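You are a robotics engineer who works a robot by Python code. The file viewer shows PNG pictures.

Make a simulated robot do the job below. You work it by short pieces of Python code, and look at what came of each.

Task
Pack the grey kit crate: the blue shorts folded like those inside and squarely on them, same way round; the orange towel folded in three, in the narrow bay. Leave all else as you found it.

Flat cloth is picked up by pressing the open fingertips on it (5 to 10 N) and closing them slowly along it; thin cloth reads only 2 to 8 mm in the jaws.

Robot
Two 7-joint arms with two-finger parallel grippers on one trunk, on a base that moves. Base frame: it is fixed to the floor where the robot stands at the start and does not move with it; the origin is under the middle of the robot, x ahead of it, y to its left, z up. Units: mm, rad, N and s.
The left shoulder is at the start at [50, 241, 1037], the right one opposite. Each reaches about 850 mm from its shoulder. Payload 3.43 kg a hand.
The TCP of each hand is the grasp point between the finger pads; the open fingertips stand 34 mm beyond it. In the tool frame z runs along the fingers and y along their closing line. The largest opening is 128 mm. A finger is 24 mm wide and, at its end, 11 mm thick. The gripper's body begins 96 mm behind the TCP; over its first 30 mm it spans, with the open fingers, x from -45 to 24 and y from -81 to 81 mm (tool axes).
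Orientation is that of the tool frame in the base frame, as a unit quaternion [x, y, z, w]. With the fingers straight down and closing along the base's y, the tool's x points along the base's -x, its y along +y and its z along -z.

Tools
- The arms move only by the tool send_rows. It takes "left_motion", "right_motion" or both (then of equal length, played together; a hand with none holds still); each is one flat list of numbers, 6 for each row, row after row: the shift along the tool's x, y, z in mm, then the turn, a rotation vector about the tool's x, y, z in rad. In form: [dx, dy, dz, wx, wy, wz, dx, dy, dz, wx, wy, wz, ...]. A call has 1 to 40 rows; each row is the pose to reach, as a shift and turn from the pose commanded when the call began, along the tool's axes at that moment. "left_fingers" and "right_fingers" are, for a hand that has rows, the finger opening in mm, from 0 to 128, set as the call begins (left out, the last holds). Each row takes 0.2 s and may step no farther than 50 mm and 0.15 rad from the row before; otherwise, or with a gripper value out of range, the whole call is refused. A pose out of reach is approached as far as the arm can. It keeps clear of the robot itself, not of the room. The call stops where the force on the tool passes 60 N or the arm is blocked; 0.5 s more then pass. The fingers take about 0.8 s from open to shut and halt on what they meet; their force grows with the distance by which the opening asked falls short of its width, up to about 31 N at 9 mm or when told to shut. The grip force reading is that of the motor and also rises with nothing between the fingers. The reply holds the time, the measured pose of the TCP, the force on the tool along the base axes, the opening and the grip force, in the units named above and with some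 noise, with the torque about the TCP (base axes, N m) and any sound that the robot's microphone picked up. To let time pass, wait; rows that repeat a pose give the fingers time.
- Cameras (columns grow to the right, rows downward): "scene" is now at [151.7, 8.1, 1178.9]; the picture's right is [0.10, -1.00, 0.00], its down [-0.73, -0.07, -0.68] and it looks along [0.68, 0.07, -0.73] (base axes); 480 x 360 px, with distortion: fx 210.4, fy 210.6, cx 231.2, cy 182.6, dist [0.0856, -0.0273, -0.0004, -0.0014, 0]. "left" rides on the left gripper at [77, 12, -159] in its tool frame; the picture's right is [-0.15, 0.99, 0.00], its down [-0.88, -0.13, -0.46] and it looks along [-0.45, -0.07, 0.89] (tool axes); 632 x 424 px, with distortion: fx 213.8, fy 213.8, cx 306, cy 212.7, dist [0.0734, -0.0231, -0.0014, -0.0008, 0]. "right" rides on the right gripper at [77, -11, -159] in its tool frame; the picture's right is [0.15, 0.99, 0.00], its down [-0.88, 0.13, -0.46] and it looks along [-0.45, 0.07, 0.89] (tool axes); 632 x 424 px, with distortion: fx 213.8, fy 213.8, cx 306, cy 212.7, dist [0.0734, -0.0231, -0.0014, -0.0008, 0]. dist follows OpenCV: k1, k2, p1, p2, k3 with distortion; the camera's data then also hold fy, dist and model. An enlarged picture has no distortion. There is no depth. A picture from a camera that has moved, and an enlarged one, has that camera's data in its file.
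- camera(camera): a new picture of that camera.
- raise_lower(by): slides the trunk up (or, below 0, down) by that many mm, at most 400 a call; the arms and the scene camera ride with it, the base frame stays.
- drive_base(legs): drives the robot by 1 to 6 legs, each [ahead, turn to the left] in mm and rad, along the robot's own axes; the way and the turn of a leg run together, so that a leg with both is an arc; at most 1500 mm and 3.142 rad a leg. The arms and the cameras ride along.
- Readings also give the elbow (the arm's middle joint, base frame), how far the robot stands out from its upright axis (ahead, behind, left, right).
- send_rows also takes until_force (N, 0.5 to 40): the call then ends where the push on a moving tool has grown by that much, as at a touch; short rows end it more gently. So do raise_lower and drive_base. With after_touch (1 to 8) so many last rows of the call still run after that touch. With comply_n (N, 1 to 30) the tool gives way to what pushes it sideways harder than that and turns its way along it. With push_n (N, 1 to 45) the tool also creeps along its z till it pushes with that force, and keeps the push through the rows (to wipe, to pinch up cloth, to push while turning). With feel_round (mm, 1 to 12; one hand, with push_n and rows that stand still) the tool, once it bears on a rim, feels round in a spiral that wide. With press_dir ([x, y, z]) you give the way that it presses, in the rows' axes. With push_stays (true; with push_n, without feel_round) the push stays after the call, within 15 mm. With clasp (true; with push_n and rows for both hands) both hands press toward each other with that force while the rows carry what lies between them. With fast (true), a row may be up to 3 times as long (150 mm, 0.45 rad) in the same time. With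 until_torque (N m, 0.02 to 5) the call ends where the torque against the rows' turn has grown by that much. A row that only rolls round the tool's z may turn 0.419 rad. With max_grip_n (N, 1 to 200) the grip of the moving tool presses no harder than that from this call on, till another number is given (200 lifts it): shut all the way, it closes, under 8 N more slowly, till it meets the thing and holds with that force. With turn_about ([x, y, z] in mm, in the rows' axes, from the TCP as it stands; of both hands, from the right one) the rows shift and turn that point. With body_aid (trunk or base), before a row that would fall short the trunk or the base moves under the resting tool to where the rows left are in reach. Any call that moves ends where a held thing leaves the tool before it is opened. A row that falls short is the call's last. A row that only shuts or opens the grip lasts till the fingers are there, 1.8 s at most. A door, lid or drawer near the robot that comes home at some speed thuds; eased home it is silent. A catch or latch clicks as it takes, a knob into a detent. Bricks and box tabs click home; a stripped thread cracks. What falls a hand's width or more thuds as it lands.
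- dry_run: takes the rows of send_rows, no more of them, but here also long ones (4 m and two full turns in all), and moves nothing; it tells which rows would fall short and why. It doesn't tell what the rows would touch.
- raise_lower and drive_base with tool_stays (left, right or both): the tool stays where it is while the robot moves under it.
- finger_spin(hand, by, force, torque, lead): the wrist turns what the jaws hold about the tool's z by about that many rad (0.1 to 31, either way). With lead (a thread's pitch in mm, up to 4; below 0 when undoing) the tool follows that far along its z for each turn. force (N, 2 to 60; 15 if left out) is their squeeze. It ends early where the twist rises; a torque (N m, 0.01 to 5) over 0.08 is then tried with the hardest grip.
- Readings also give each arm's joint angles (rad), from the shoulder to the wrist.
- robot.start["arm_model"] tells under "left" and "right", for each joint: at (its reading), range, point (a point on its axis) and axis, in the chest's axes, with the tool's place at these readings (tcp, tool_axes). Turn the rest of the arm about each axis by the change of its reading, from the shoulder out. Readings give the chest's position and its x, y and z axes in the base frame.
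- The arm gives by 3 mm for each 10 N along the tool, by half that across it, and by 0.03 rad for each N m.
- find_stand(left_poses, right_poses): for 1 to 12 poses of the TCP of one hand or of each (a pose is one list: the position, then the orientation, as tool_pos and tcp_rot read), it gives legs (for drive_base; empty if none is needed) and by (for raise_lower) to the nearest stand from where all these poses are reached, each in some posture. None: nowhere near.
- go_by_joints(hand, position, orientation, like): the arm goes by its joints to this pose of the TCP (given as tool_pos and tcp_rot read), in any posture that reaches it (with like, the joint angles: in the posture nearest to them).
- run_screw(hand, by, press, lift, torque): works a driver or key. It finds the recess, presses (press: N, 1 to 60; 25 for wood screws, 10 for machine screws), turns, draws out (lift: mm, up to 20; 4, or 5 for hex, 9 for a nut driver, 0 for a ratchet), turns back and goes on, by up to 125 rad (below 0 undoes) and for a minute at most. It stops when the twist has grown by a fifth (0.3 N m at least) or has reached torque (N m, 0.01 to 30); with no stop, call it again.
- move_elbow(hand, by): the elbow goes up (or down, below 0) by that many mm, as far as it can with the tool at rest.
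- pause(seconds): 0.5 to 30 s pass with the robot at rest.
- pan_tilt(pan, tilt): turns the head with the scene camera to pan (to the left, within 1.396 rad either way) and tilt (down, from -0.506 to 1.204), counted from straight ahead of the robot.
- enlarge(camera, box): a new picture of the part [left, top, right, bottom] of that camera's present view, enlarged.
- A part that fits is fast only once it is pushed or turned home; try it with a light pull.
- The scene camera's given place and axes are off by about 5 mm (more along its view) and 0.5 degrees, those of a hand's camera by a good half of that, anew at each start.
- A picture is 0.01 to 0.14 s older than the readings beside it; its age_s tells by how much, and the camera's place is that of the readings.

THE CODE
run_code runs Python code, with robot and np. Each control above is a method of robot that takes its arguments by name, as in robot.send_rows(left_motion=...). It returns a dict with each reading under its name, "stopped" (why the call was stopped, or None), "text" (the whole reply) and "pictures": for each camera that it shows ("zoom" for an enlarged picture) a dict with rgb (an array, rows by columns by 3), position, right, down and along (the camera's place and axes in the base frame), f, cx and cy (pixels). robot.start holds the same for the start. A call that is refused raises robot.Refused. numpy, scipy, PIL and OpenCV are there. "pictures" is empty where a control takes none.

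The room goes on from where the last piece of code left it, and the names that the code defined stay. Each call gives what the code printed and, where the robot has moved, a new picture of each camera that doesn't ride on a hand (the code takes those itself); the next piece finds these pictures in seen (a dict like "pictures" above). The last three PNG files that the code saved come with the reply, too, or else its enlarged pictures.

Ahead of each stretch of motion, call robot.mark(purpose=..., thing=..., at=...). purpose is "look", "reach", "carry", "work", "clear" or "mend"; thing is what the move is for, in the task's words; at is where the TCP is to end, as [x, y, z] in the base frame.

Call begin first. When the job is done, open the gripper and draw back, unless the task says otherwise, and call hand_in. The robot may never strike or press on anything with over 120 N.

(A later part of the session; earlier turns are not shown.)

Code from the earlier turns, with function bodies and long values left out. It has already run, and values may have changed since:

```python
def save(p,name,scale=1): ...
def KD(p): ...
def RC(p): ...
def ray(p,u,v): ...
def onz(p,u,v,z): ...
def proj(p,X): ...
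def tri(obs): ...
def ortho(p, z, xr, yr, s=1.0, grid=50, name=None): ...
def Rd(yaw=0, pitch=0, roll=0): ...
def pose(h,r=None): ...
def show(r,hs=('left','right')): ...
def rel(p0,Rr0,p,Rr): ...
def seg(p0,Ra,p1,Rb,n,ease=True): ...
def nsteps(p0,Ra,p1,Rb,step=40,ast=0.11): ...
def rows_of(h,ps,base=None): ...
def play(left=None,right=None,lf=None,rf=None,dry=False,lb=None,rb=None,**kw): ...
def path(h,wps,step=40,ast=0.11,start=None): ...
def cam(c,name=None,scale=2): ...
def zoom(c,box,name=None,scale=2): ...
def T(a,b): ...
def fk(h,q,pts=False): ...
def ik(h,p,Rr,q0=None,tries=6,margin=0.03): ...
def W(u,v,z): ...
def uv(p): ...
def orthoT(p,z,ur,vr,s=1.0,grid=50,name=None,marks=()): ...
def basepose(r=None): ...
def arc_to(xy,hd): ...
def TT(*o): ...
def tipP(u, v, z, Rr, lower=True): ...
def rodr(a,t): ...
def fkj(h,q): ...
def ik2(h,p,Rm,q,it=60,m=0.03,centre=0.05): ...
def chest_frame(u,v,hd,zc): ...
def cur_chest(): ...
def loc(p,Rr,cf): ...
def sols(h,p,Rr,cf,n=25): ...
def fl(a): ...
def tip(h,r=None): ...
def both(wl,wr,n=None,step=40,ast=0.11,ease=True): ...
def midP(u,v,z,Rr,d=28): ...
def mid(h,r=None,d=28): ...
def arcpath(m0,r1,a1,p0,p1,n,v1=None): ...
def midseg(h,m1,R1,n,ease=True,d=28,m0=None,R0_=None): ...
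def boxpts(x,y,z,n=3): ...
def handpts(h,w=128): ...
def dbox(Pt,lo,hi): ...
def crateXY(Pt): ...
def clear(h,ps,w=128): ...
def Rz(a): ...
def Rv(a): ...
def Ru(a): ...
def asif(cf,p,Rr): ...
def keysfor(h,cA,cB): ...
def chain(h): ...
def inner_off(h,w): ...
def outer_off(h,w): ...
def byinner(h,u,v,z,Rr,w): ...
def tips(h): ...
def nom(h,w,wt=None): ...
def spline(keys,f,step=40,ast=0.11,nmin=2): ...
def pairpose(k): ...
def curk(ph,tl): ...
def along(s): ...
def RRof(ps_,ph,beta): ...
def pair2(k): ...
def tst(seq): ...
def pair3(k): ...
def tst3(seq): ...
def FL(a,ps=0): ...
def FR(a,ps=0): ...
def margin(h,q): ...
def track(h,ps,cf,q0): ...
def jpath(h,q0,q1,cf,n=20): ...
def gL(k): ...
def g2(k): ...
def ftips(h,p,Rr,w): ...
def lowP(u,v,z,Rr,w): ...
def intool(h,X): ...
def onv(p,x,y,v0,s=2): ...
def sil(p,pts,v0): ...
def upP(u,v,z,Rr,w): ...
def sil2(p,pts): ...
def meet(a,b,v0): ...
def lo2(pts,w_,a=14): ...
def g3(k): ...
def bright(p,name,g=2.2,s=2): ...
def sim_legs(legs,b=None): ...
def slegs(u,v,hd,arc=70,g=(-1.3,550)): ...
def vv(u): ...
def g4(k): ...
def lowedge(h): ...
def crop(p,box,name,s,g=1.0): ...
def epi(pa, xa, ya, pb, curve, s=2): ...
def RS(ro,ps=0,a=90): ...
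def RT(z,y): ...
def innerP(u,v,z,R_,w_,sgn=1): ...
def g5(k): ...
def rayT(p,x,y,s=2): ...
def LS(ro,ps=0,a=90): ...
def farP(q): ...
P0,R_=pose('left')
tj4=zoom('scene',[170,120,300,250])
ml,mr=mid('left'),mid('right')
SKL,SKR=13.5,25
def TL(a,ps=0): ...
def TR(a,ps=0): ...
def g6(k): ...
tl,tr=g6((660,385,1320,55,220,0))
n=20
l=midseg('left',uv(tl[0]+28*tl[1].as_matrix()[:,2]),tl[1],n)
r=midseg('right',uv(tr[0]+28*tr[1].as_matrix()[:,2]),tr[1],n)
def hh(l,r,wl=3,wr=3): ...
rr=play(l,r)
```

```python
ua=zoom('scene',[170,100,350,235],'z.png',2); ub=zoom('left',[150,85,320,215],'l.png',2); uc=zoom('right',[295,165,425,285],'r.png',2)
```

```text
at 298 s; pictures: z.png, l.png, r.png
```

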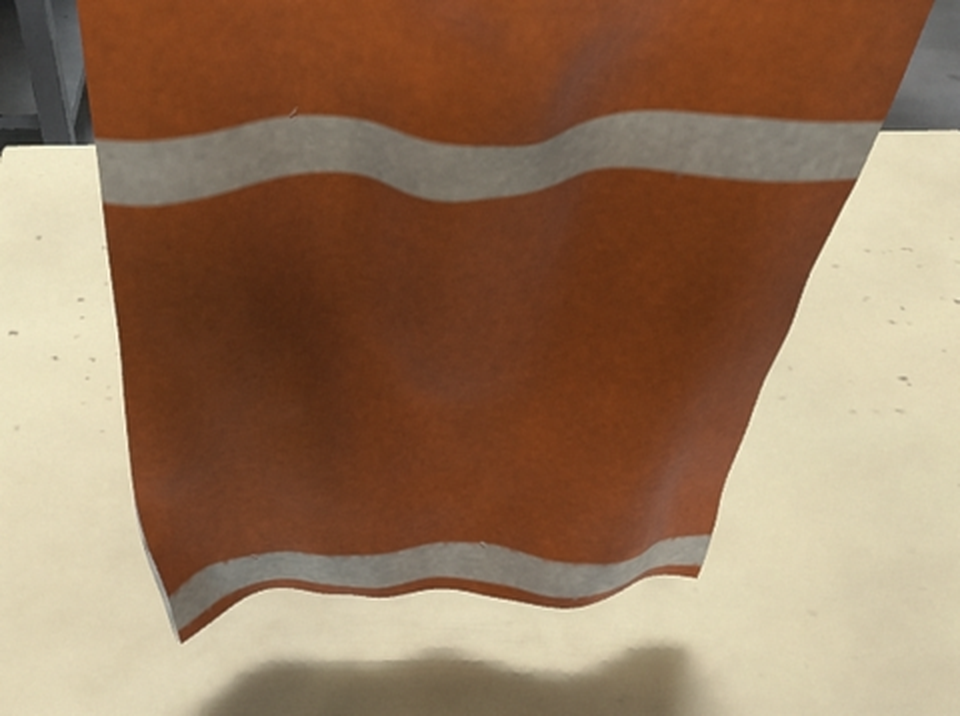

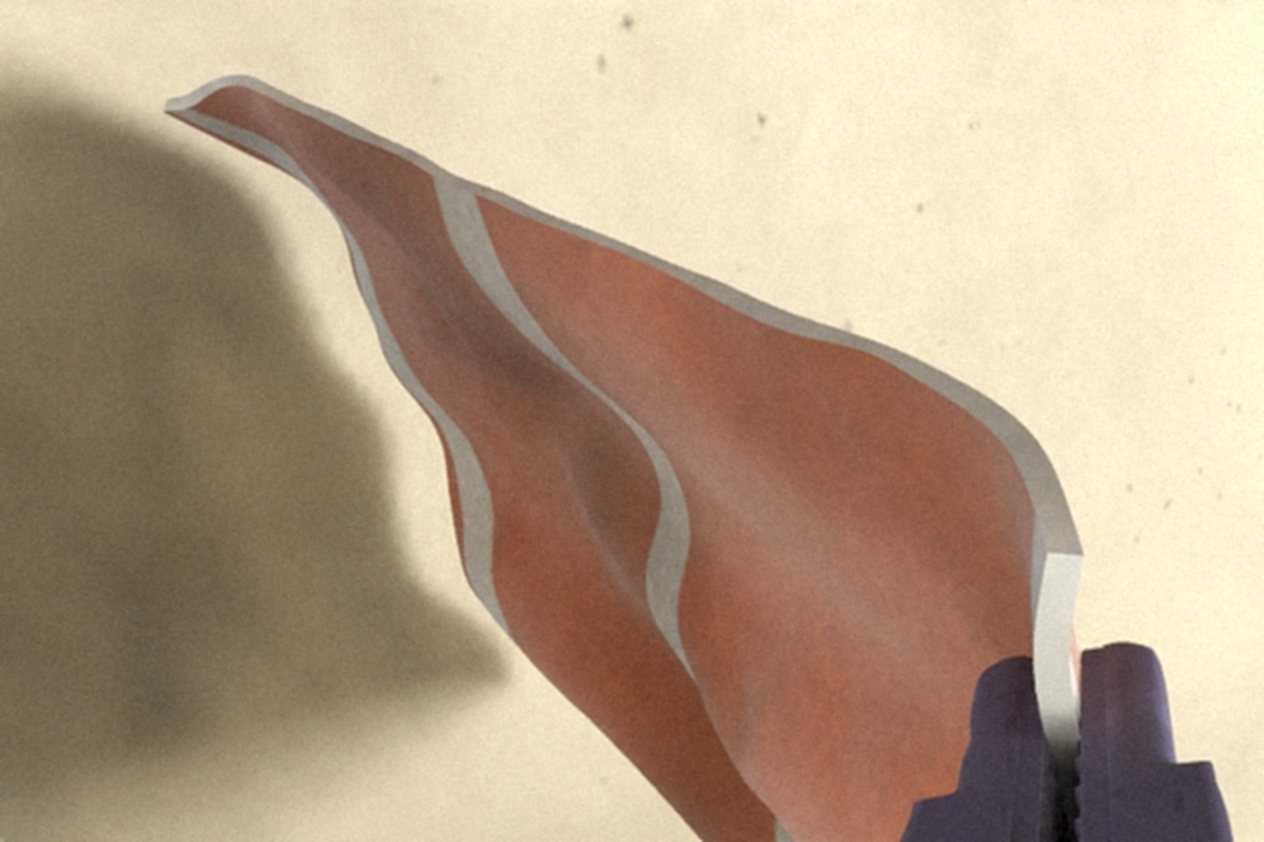

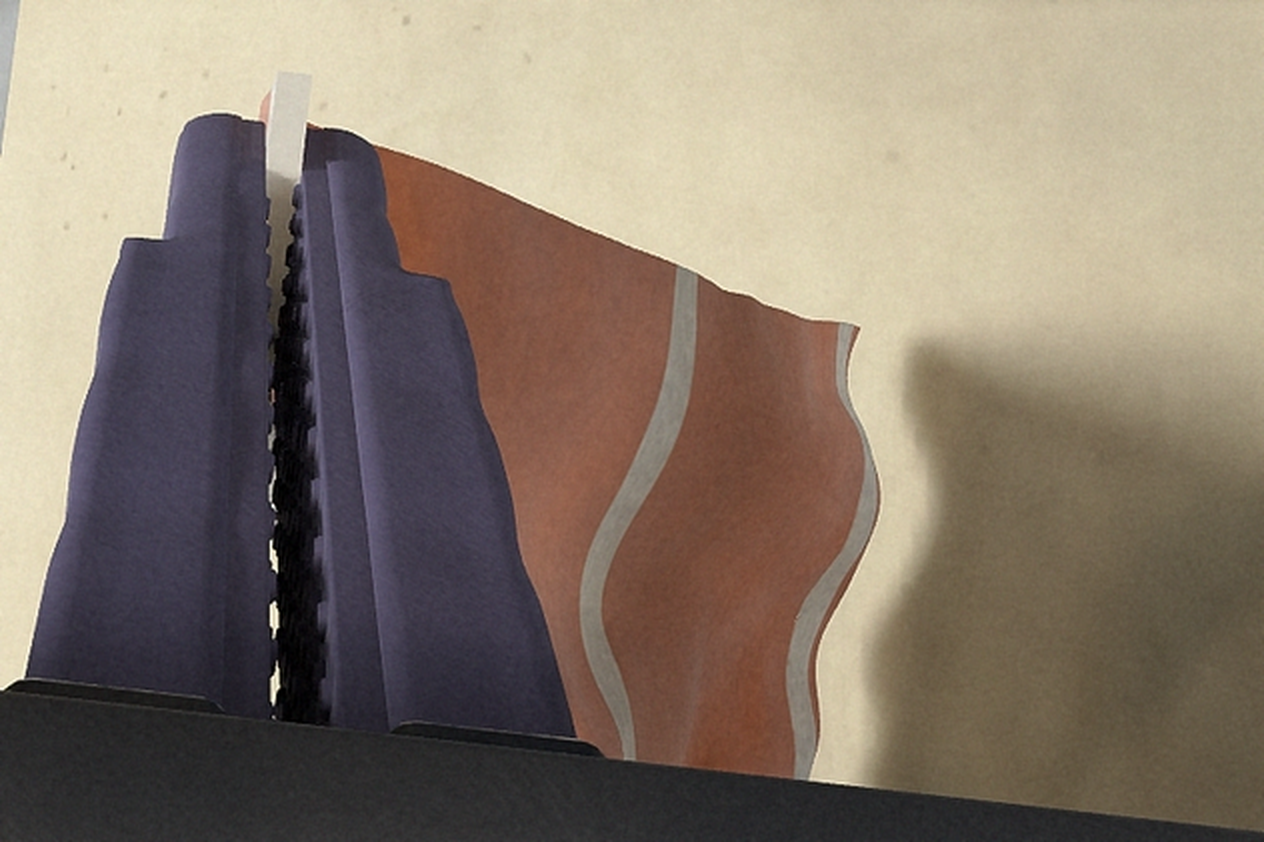

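```python
print('BL',TT((ua,181,642,2),(ub,167,108,2)),'BR',TT((ua,697,577,2),(uc,859,328,2)))
print('stripe L top',TT((ua,96,138,2),(ub,478,196,2)),'bot',TT((ua,104,204,2),(ub,435,177,2)))
print('stripe R top',TT((ua,881,122,2),(uc,677,267,2)),'bot',TT((ua,858,178,2),(uc,697,274,2)))
print('end stripe R',TT((ua,711,535,2),(uc,839,323,2)))
for h,p,x,y in (('left',ub,1064,553),('right',uc,293,74)):
    P0,R_=pose(h); o,d=rayT(p,x,y); ot=R_.inv().apply(W(*o)-P0); dt=R_.inv().apply(W(*d))
    print(h,[(ot+dt*(zt-ot[2])/dt[2]).round(1) for zt in (0,10,20)])
```

```text
BL (array([628.5, 536.5, 849.4]), [4.5, 4.5]) BR (array([666.9, 265.9, 839.9]), [0.6, 0.6])
stripe L top (array([ 652. ,  542. , 1123.1]), [4.0, 4.0]) bot (array([ 650.6,  542.8, 1096.9]), [4.1, 4.1])
stripe R top (array([ 663.1,  264.5, 1116.6]), [0.8, 0.8]) bot (array([ 664.6,  264.3, 1092.1]), [1.0, 1.0])
end stripe R (array([668.6, 266. , 873.6]), [0.6, 0.6])
left [array([31.6,  2.7, -0. ]), array([28.7,  2.1, 10. ]), array([25.8,  1.6, 20. ])]
right [array([28.8, -0.7,  0. ]), array([25.8, -0. , 10. ]), array([22.7,  0.7, 20. ])]
at 298 s; pictures: none, as the robot has not moved
```

```python
pts=[(96,138),(150,141),(200,135),(250,123),(300,115),(350,118),(400,133),(450,144),(500,146),(540,143),(570,128),(610,115),(660,110),(720,113),(780,120),(830,122),(881,122)]
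C=np.array([uv(onz(ua,x/2,y/2,1117)) for x,y in pts]); print(C.round().T); print(np.linalg.norm(np.diff(C,axis=0),axis=1).sum())
pts=[(181,642),(215,618),(250,595),(280,587),(330,592),(380,596),(420,590),(460,590),(520,602),(570,608),(610,597),(650,578),(697,577)]
C=np.array([uv(onz(ua,x/2,y/2,841)) for x,y in pts]); print(C.round().T); print(np.linalg.norm(np.diff(C,axis=0),axis=1).sum())
```

```text
[[ 659.  656.  660.  668.  673.  670.  659.  651.  650.  651.  661.  670.  672.  670.  664.  662.  662.]
 [ 547.  528.  510.  493.  475.  456.  439.  422.  404.  390.  378.  362.  342.  321.  300.  283.  264.]
 [1117. 1117. 1117. 1117. 1117. 1117. 1117. 1117. 1117. 1117. 1117. 1117. 1117. 1117. 1117. 1117. 1117.]]
297.72103197690103
[[632. 646. 660. 665. 661. 658. 661. 661. 652. 647. 654. 666. 666.]
 [542. 525. 507. 491. 464. 438. 416. 395. 364. 338. 315. 291. 266.]
 [841. 841. 841. 841. 841. 841. 841. 841. 841. 841. 841. 841. 841.]]
292.90893069531603
at 298 s; pictures: none, as the robot has not moved
```

```python
robot.mark(purpose='work',thing='orange towel',at=[float(x) for x in g6((745,385,945,75,240,0))[0][0]])
rr=show(robot.drive_base(legs=[[-270,0]]))
c0=(mid('left')+mid('right'))/2; print(c0,uv(np.r_[basepose()[:2],0]))
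keys=[(*c0,55,220,0),(388,390,1200,62,232,0),(415,388,1090,70,238,0),(470,386,1040,74,238,0)]
l,r=spline(keys,g6,step=28,ast=0.08); print(len(l),hh(l,r)[::3])
d=play(l,r,dry=True)
if 'every row' in d['text']:
    rr=play(l,r)
    ud=cam('scene','s.png',2); ue=cam('left','l.png',2)
```

```text
t 299.9 stopped None
  left [432.5, 458.5, 1341.9] [0.734, 0.6, 0.115, 0.296] F [-2.3, 1.1, -0.1] w 2.9 g 31.2 elb [262.0, 783.0, 1376.0]
  right [406.7, 247.1, 1341.7] [-0.568, 0.74, -0.359, 0.039] F [-2.0, 1.1, -0.2] w 2.9 g 31.0 elb [111.0, 143.0, 1429.0]
[ 387.9   392.8  1320.25] [-123.1  486.1    0. ]
13 [49, 57, 63, 65, 65]
every row is in reach
t 303.7 stopped None
  left [522.0, 450.8, 1066.4] [0.749, 0.637, 0.006, 0.182] F [-1.0, -1.1, 0.1] w 2.9 g 31.3 elb [324.0, 775.0, 1242.0]
  right [493.7, 219.3, 1064.0] [-0.618, 0.744, -0.245, -0.07] F [-1.5, 1.7, 1.5] w 2.9 g 30.7 elb [212.0, 142.0, 1310.0]
   ["left joints allow a turn about the tool's z of: [2.269, -3.665]", "right joints allow a turn about the tool's z of: [3.665, -2.269]"]
at 304 s; pictures: scene, s.png, l.png
```

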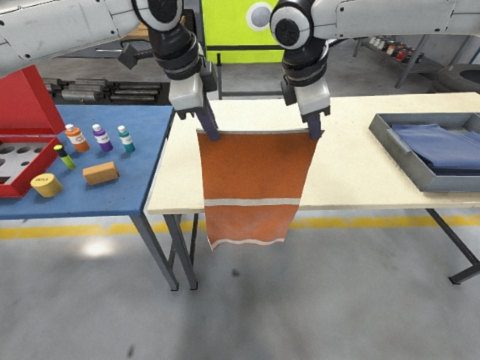

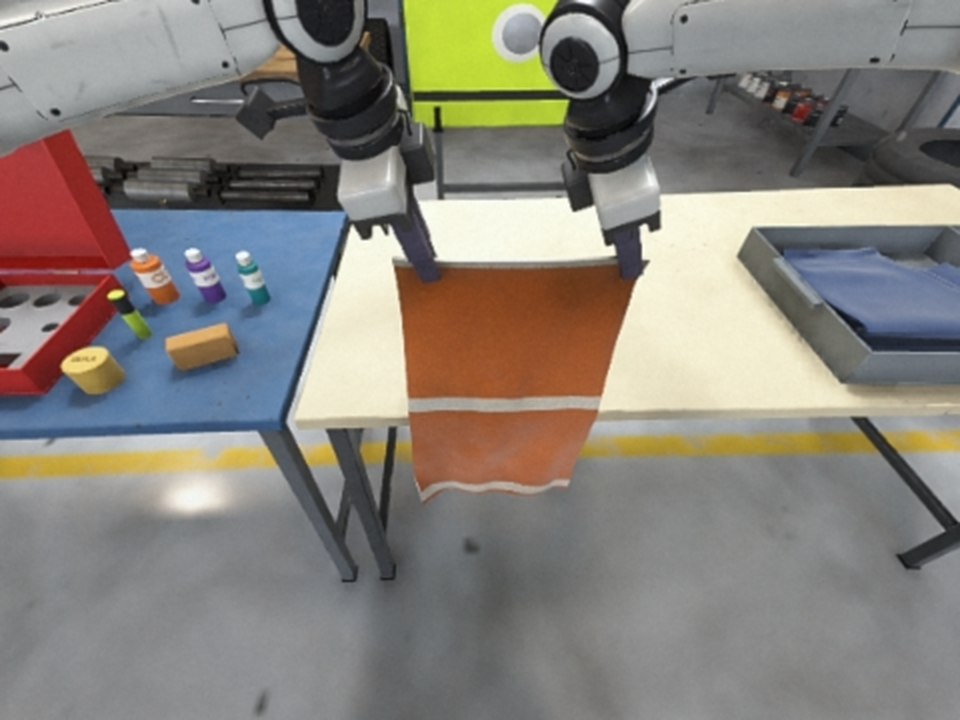

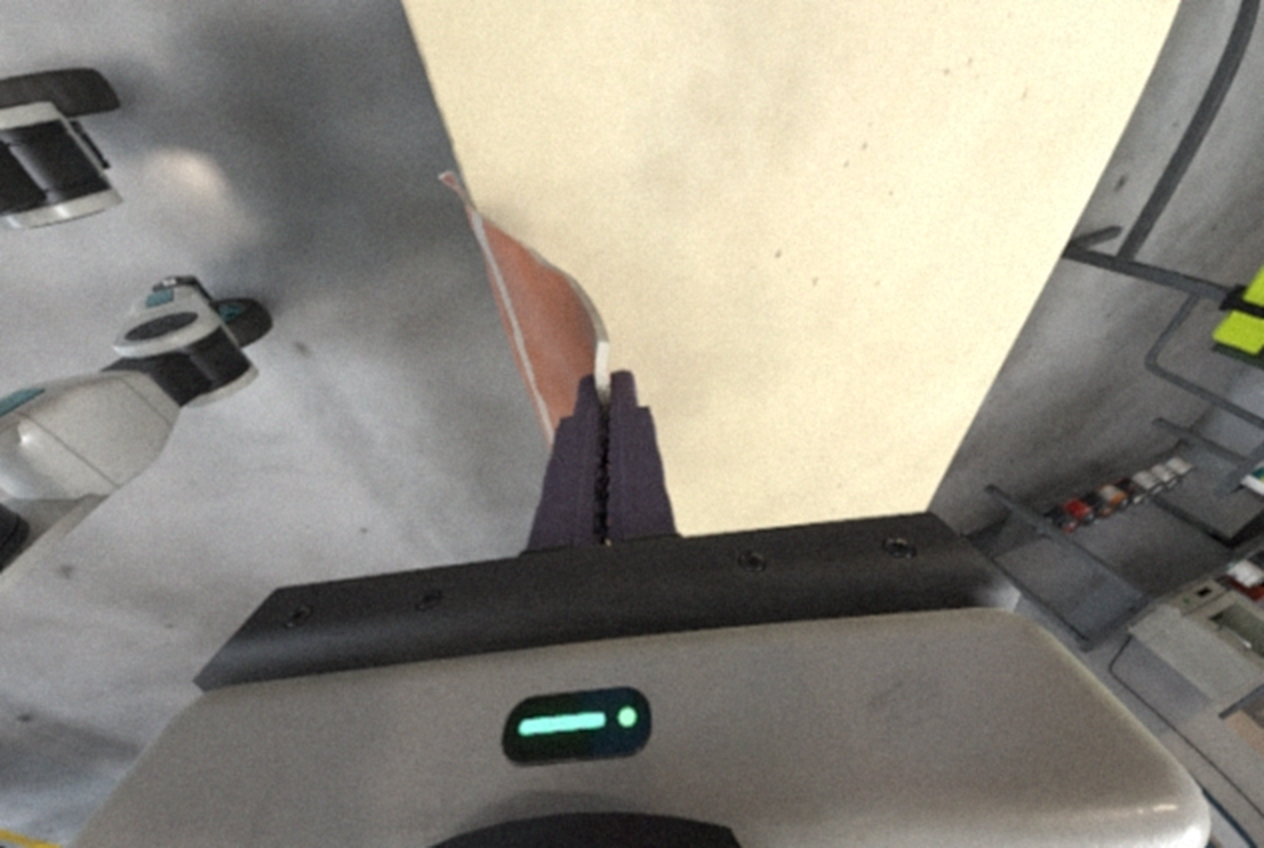

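```python
rr=show(robot.drive_base(legs=[[225,0]]))
c0=(mid('left')+mid('right'))/2; print(c0,uv(np.r_[basepose()[:2],0]))
ud=zoom('scene',[160,110,380,300],'z.png',2); ue=zoom('left',[120,60,340,280],'l.png',2); uf_=zoom('right',[290,150,540,290],'r.png',2)
```

```text
t 308.9 stopped None
  left [742.9, 418.0, 1066.5] [0.749, 0.638, 0.006, 0.181] F [-1.5, -0.3, 0.3] w 2.9 g 30.8 elb [543.0, 741.0, 1242.0]
  right [714.3, 186.5, 1063.8] [-0.619, 0.743, -0.245, -0.07] F [-1.7, 0.6, 1.0] w 2.9 g 31.5 elb [432.0, 109.0, 1310.0]
[ 693.    380.8  1039.85] [ 96.2 478.8   0. ]
at 310 s; pictures: scene, z.png, l.png, r.png
```

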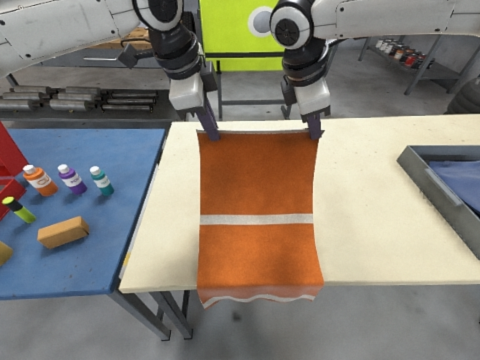

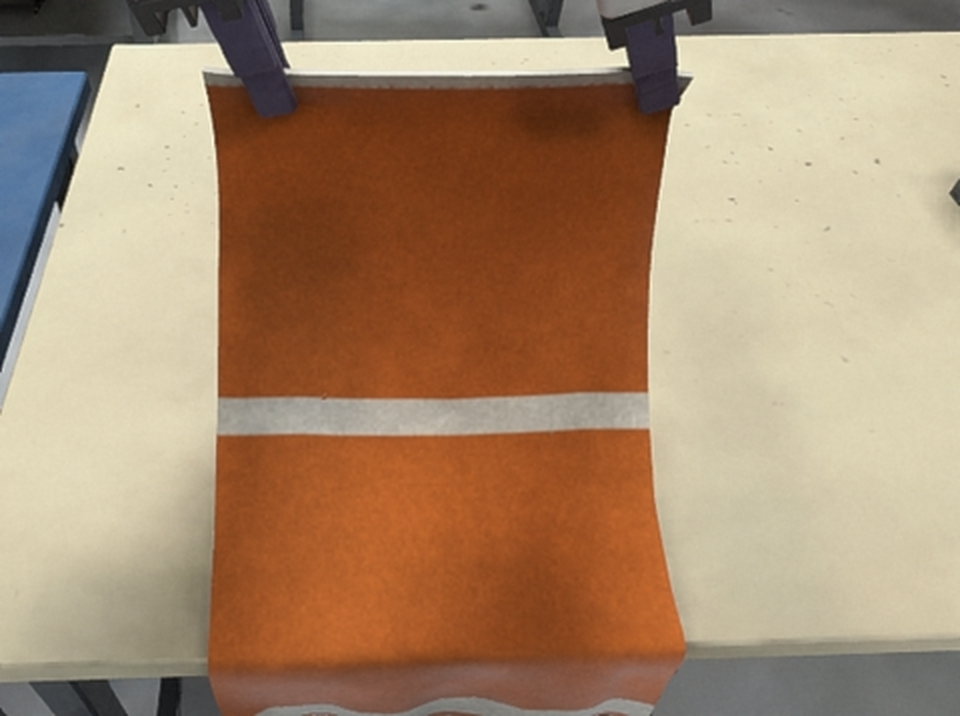

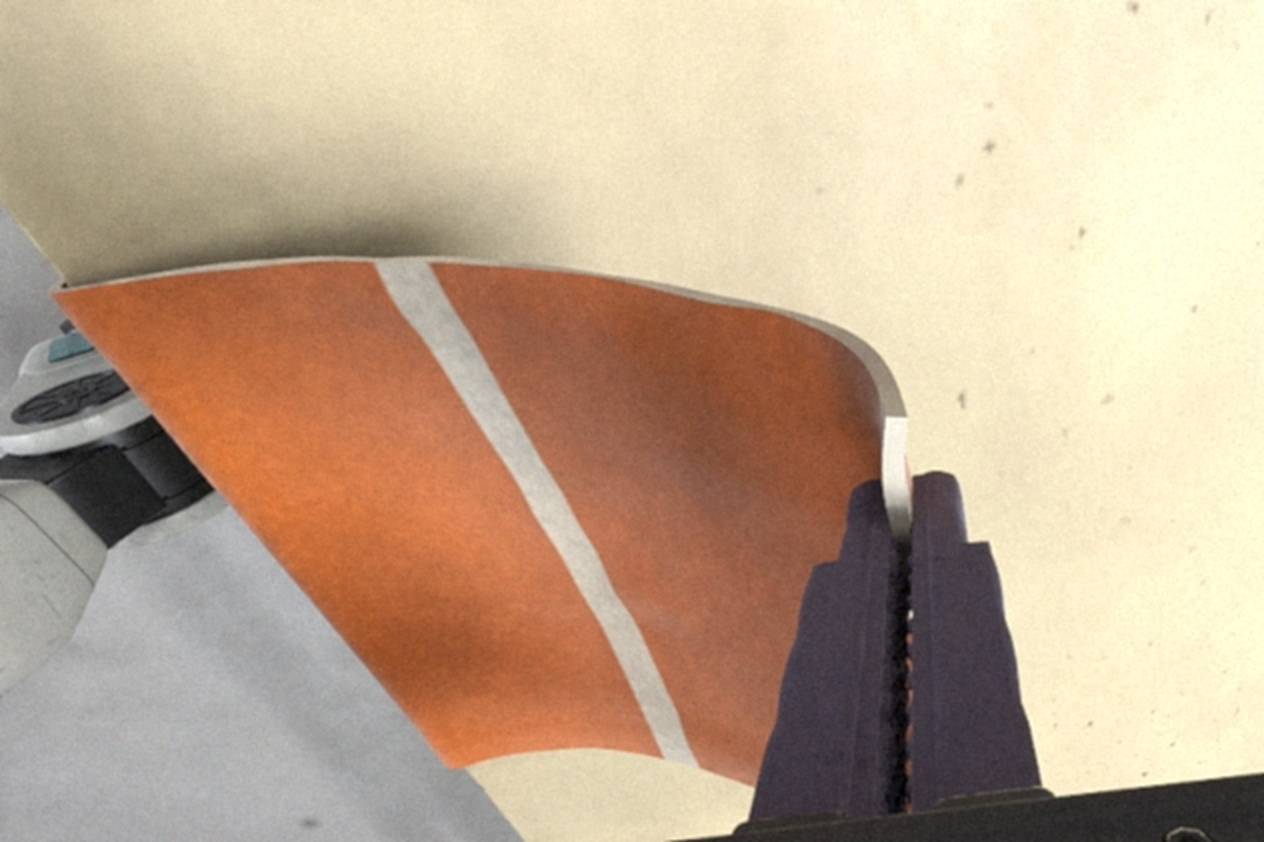

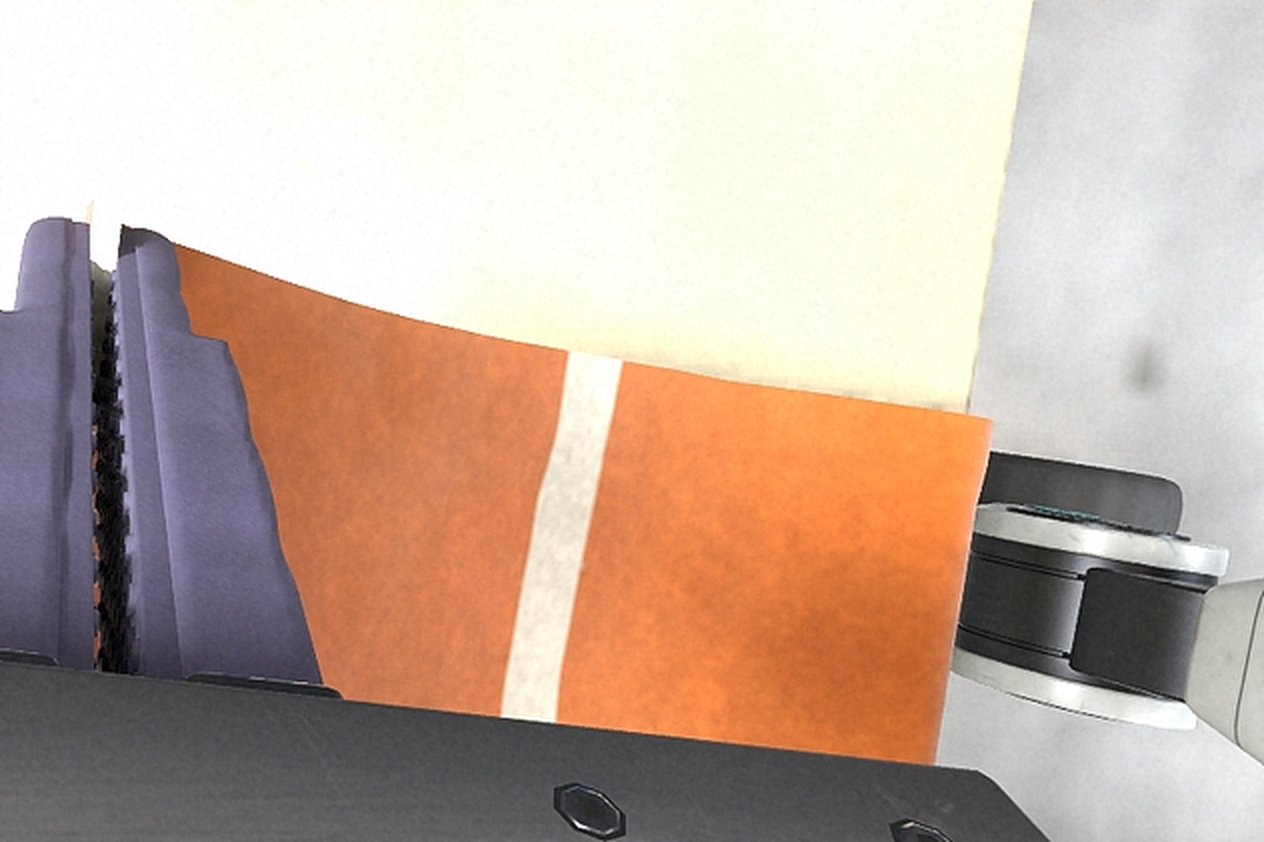

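```python
print('stripe L',TT((ud,218,398,2),(ue,430,264,2)),TT((ud,217,435,2),(ue,375,263,2)))
print('stripe R',TT((ud,648,392,2),(uf_,569,352,2)),TT((ud,650,429,2),(uf_,622,361,2)))
print('edge',uv(onz(ud,209/2,662/2,802)),uv(onz(ud,685/2,648/2,802)))
ug=zoom('scene',[180,255,340,325],'z.png',2)
```

```text
stripe L (array([578.7, 544.1, 878.1]), [4.8, 4.8]) (array([558.8, 544.9, 863. ]), [4.8, 4.8])
stripe R (array([579.6, 251.7, 870. ]), [0.9, 0.9]) (array([560.6, 251.3, 853. ]), [1.1, 1.1])
edge [431.2 551.  802. ] [431.6 252.2 802. ]
at 310 s; pictures: z.png
```

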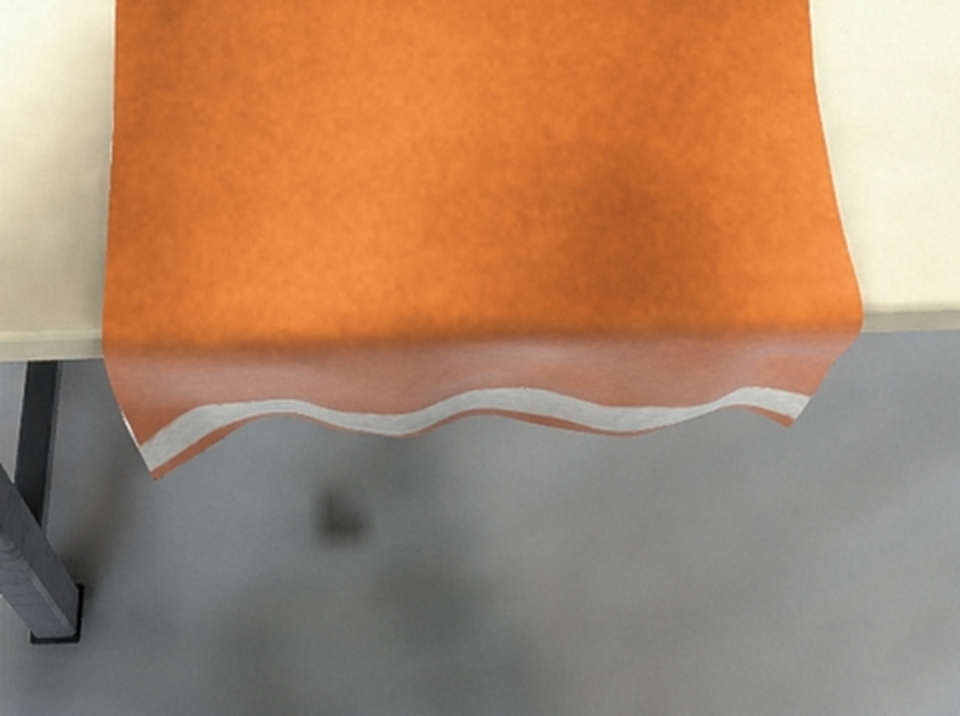

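```python
c0=(mid('left')+mid('right'))/2
keys=[(*c0,74,238,0),(720,381,1039,74,238,0),(738,381,1034,74,239,0),(748,381,1005,75,239,0),(745,381,965,76,239,0),(728,381,942,76,239,0)]
l,r=spline(keys,g6,step=16,ast=0.08); print(len(l))
d=play(l,r,dry=True)
if 'every row' in d['text']:
    rr=play(l,r)
    ud=zoom('scene',[160,130,380,320],'z.png',2); ue=zoom('left',[40,100,340,300],'l.png',2); uf_=zoom('right',[290,150,620,300],'r.png',2)
    print(mid('left'),mid('right'))
```

```text
11
every row is in reach
t 313.2 stopped None
  left [777.5, 413.5, 968.9] [0.747, 0.643, -0.005, 0.168] F [-0.1, -0.3, 1.2] w 2.9 g 30.6 elb [551.0, 717.0, 1192.0]
  right [750.3, 182.5, 967.1] [-0.622, 0.744, -0.231, -0.081] F [-0.5, 1.0, 1.0] w 2.9 g 30.6 elb [463.0, 135.0, 1248.0]
   ["left joints allow a turn about the tool's z of: [2.269, -3.665]", "right joints allow a turn about the tool's z of: [3.665, -2.269]"]
[727.1 500.  942.5] [728.2 262.1 942.5]
at 314 s; pictures: scene, z.png, l.png, r.png
```

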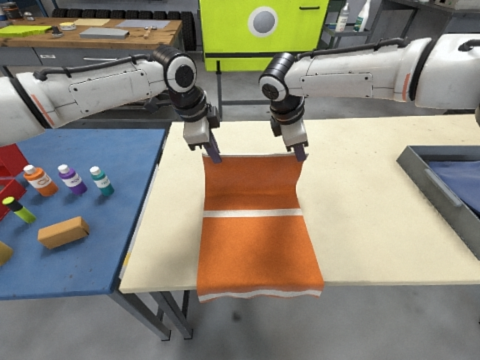

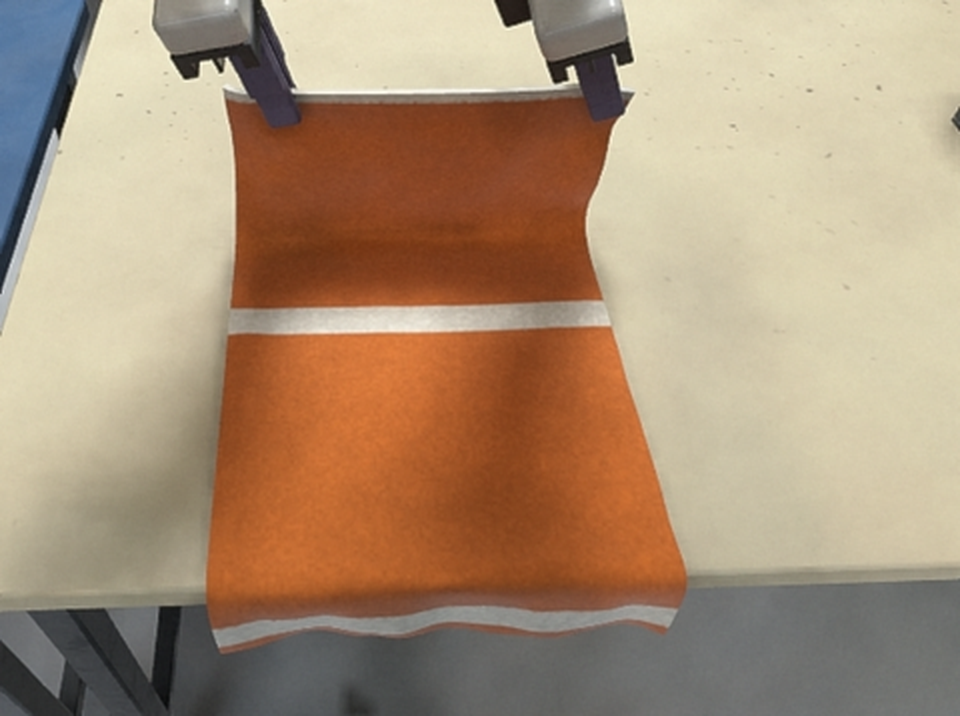

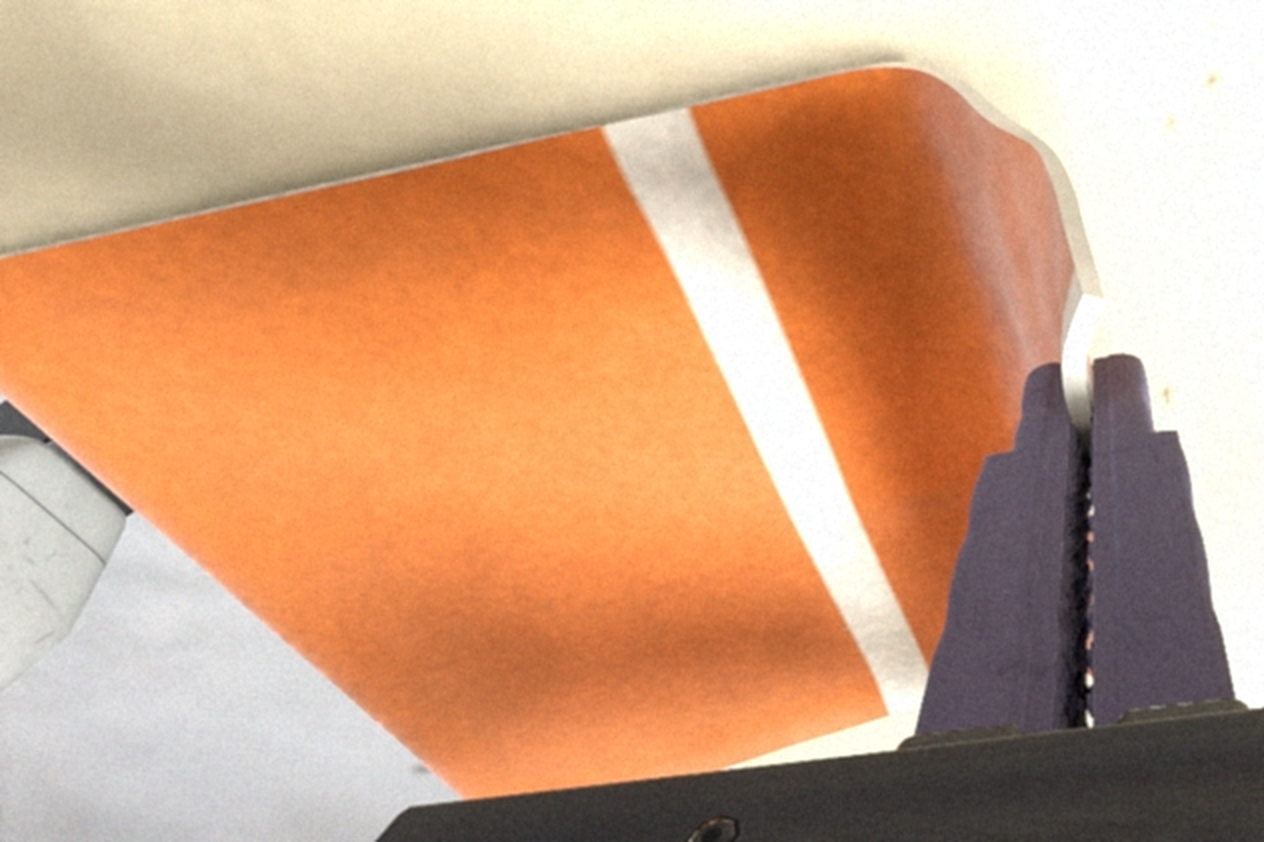

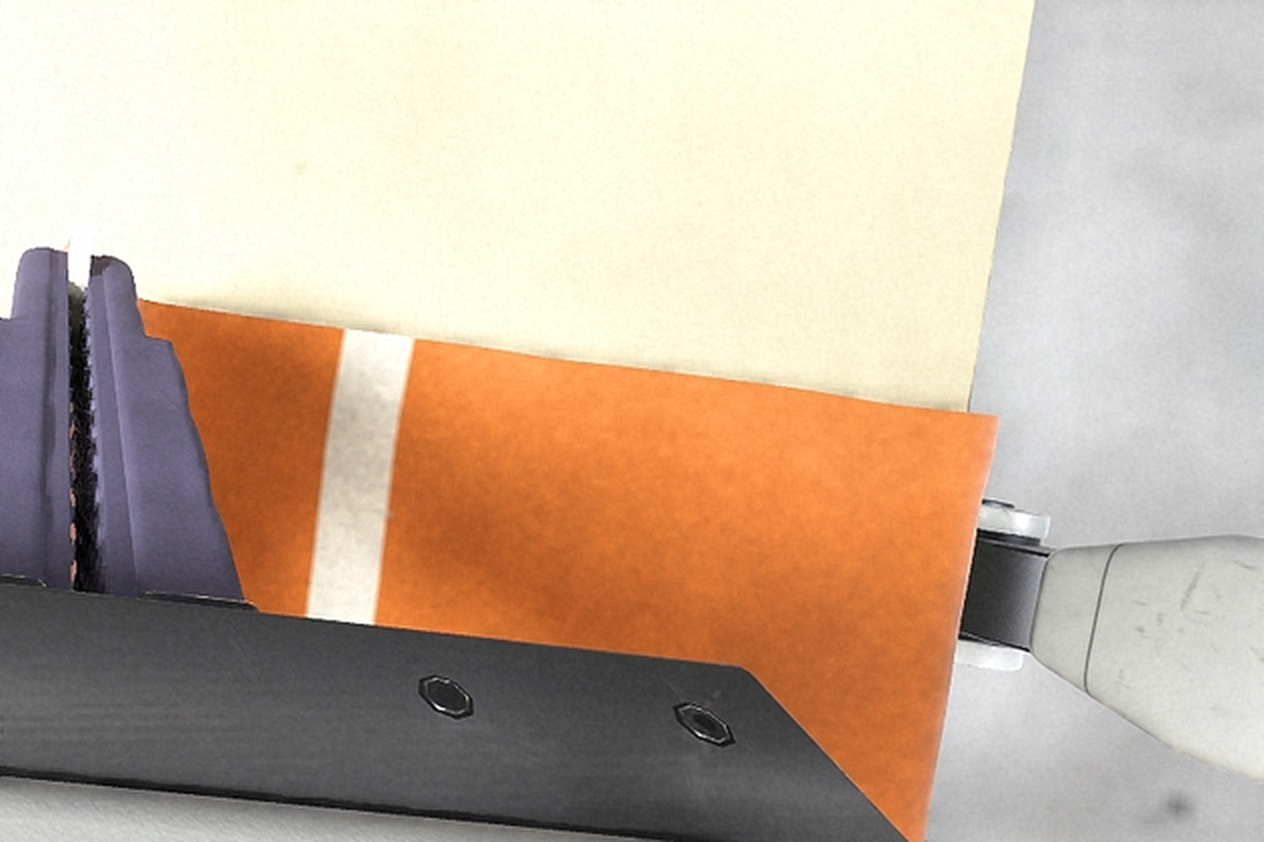

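```python
for nm,p,pts in (('scene',ud,[(230,309),(228,335),(603,300),(611,326),(208,590),(686,572)]),('left',ue,[(690,108),(602,127),(5,257),(886,715)]),('right',uf_,[(345,329),(414,338),(968,412)])):
    print(nm,[uv(onz(p,x/2,y/2,804)).round(1) for x,y in pts])
print('hem B',[ (uv(onz(ud,x/2,y/2,750)).round(),uv(onz(ud,x/2,y/2,770)).round()) for x,y in ((220,653),(666,633))])
print('corners',TT((ud,225,90,2),(ue,1090,295,2)),TT((ud,631,93,2),(uf_,82,228,2)))
```

```text
scene [array([645.5, 551. , 804. ]), array([620.4, 551. , 804. ]), array([646.4, 250. , 804. ]), array([620.9, 250.2, 804. ]), array([430.9, 550.7, 804. ]), array([433.7, 252.1, 804. ])]
left [array([648.2, 541.7, 804. ]), array([623. , 542.1, 804. ]), array([466.8, 544.1, 804. ]), array([621.2, 248.9, 804. ])]
right [array([646.3, 251.3, 804. ]), array([621.4, 251.5, 804. ]), array([443.3, 253.2, 804. ])]
hem B [(array([410., 547., 750.]), array([405., 545., 770.])), (array([414., 255., 750.]), array([409., 263., 770.]))]
corners (array([723.6, 542.3, 966.2]), [3.1, 3.1]) (array([724.3, 244.8, 953.9]), [0.3, 0.3])
at 314 s; pictures: none, as the robot has not moved
```

```python
c0=(mid('left')+mid('right'))/2
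keys=[(*c0,76,239,0),(690,383,934,70,239,0),(650,384,911,62,239,0),(615,385,880,54,239,0),(588,385,848,48,239,0),(571,385,826,44,239,0)]
l,r=spline(keys,g6,step=16,ast=0.08); print(len(l),hh(l,r)[::3])
clear('left',l,3); clear('right',r,3)
d=play(l,r,dry=True)
if 'every row' in d['text']:
    robot.mark(purpose='work',thing='orange towel',at=[float(x) for x in l[-1][0]])
    rr=play(l,r)
    ud=zoom('scene',[160,150,380,320],'z.png',2); ue=zoom('left',[120,40,440,290],'l.png',2); uf_=zoom('right',[200,120,520,290],'r.png',2)
    print(mid('left'),mid('right'))
```

```text
16 [66, 66, 66, 66, 66, 66]
left clear (table,crate) {'cam': (122, 747), 'body': (48, 635), 'wrist': (127, 659), 'fing': (11, 625)}
right clear (table,crate) {'cam': (146, 409), 'body': (33, 442), 'wrist': (114, 463), 'fing': (10, 385)}
every row is in reach
t 317.2 stopped None
  left [610.1, 439.1, 844.6] [0.717, 0.57, 0.171, 0.363] F [0.4, -0.7, 0.5] w 2.9 g 31.0 elb [522.0, 794.0, 1096.0]
  right [582.4, 207.1, 843.9] [-0.533, 0.73, -0.415, 0.103] F [-1.1, 0.6, 2.1] w 2.9 g 30.8 elb [451.0, 86.0, 1177.0]
   ["left joints allow a turn about the tool's z of: [4.014, -4.014]", "right joints allow a turn about the tool's z of: [4.014, -3.84]"]
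[570.6 504.4 825.6] [570.5 265.8 826.1]
at 317 s; pictures: scene, z.png, l.png, r.png
```

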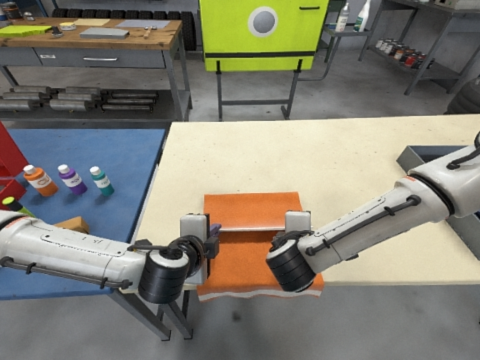

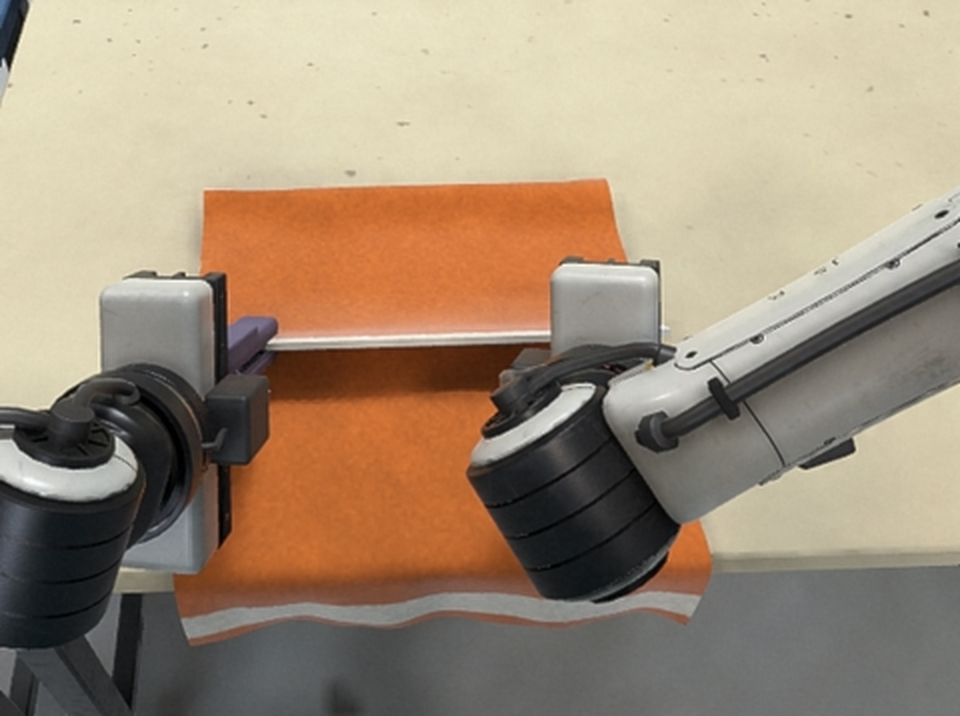

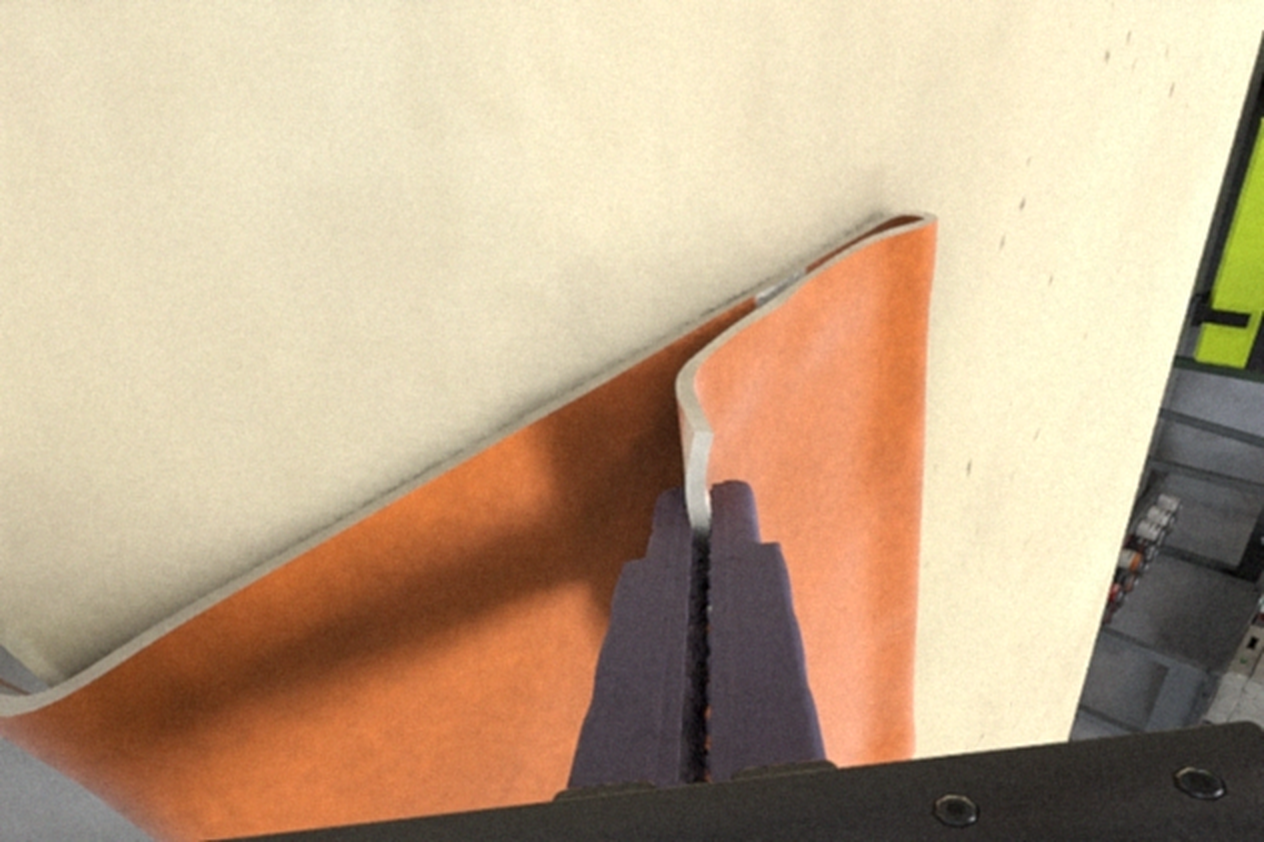

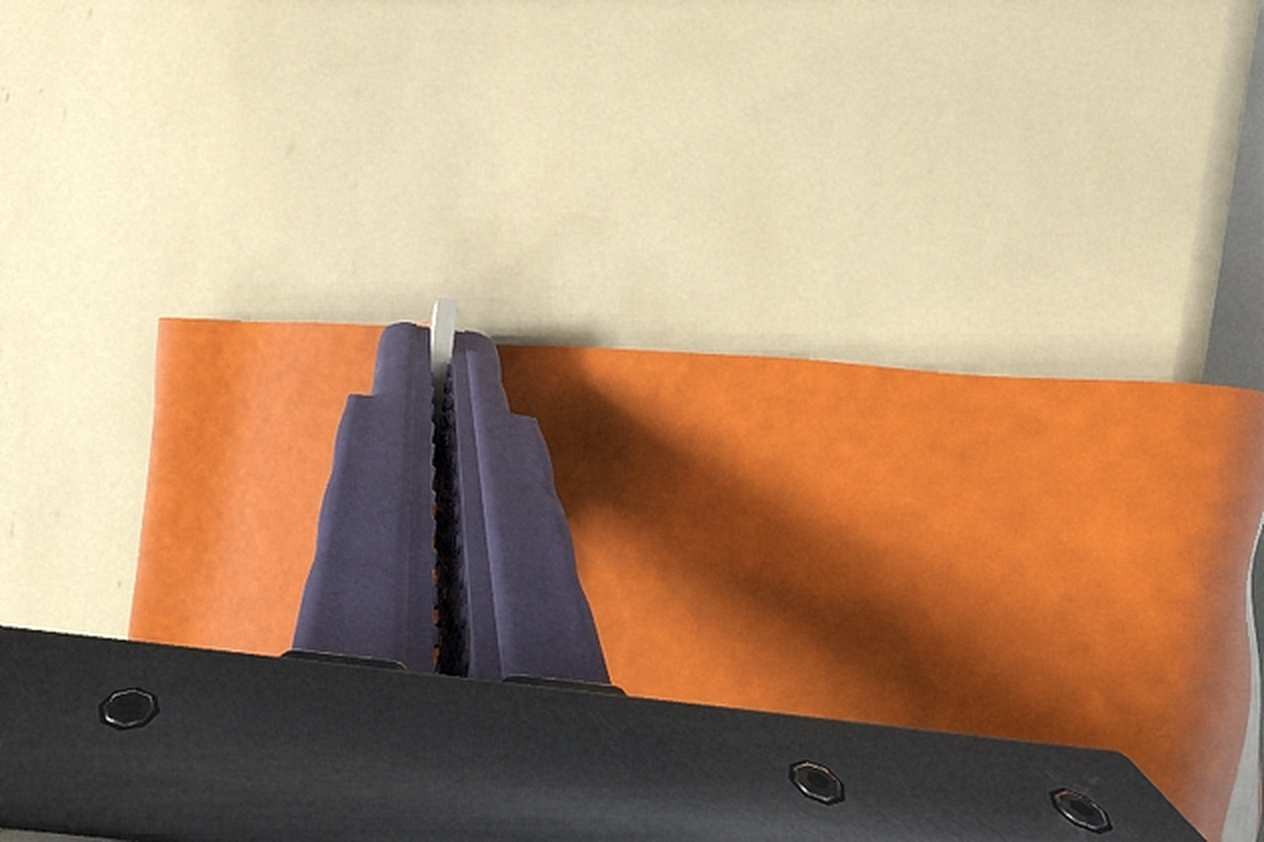

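```python
print('apex',TT((ud,204,190,2),(ue,936,218,2)),TT((ud,607,180,2),(uf_,160,319,2)))
print('stripe',uv(onz(ue,806/2,270/2,804)),uv(onz(ue,757/2,298/2,804)))
c0=(mid('left')+mid('right'))/2
def g7(k):
    # blend from the skewed grips to straight ones
    u,v,z,a,sep,f=k; c=W(u,v,z); Rl=Rv(90-a)*Ru(-SKL*f)*FL(90); Rr=Rv(90-a)*Ru(-SKR*f)*FR(90)
    return [(c+W(0,sep/2,0)-28*Rl.as_matrix()[:,2],Rl),(c+W(0,-sep/2,0)-28*Rr.as_matrix()[:,2],Rr)]
k0=[(c0[0]+5,c0[1],c0[2]+6,44,239,1),(c0[0]+5,c0[1],c0[2]+6,44,239,1)]
keys=[k0[0],(555,388,836,44,239,1),(535,392,846,44,241,0.8),(530,398,880,44,244,0.3),(560,400,905,42,244,0)]
l,r=spline(keys[:4],g7,step=16,ast=0.08); l=[g7(k)[0] for k in k0]+l; r=[g7(k)[1] for k in k0]+r
clear('left',l,22); clear('right',r,22); print(len(l))
d=play(l,r,dry=True)
if 'every row' in d['text']:
    robot.mark(purpose='clear',thing='orange towel',at=[float(x) for x in l[-1][0]])
    rr=play(l,r,lf=22,rf=22)
    robot.mark(purpose='reach',thing='orange towel',at=[float(x) for x in W(400,520,790)])
    rr=show(robot.drive_base(legs=[[-210,0]]))
    print(mid('left'),mid('right'),uv(np.r_[basepose()[:2],0]))
    va=zoom('scene',[180,120,340,250],'z.png',2); vb=zoom('left',[220,100,480,290],'l.png',2); vc=zoom('right',[150,90,410,290],'r.png',2)
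```

```text
apex (array([691.3, 547.3, 824.4]), [3.3, 3.3]) (array([695.3, 251.7, 824.4]), [1.6, 1.6])
stripe [645.6 542.1 804. ] [622.1 542.4 804. ]
left clear (table,crate) {'cam': (128, 747), 'body': (53, 635), 'wrist': (132, 657), 'fing': (10, 625)}
right clear (table,crate) {'cam': (152, 382), 'body': (38, 425), 'wrist': (119, 438), 'fing': (9, 385)}
9
every row is in reach
t 319.4 stopped None
  left [570.8, 455.7, 899.2] [0.697, 0.599, 0.237, 0.315] F [0.6, 0.9, 0.9] w 22.1 g 0.0 elb [535.0, 759.0, 1106.0]
  right [540.8, 214.6, 899.0] [-0.587, 0.706, -0.334, 0.211] F [-1.7, -0.9, 1.0] w 21.8 g 0.1 elb [392.0, 2.0, 1202.0]
   ["left joints allow a turn about the tool's z of: [3.316, -3.84]", "right joints allow a turn about the tool's z of: [4.189, -3.84]"]
t 321.2 stopped None
  left [363.6, 486.6, 899.7] [0.697, 0.599, 0.237, 0.315] F [-0.6, 1.7, 0.6] w 22.1 g 0.0 elb [328.0, 791.0, 1106.0]
  right [333.7, 245.7, 898.9] [-0.587, 0.706, -0.335, 0.211] F [-2.5, -1.3, 0.4] w 21.8 g 0.0 elb [185.0, 34.0, 1202.0]
[320.9 525.9 880.4] [320.8 281.2 879.7] [-107.8  487.3    0. ]
at 321 s; pictures: scene, z.png, l.png, r.png
```

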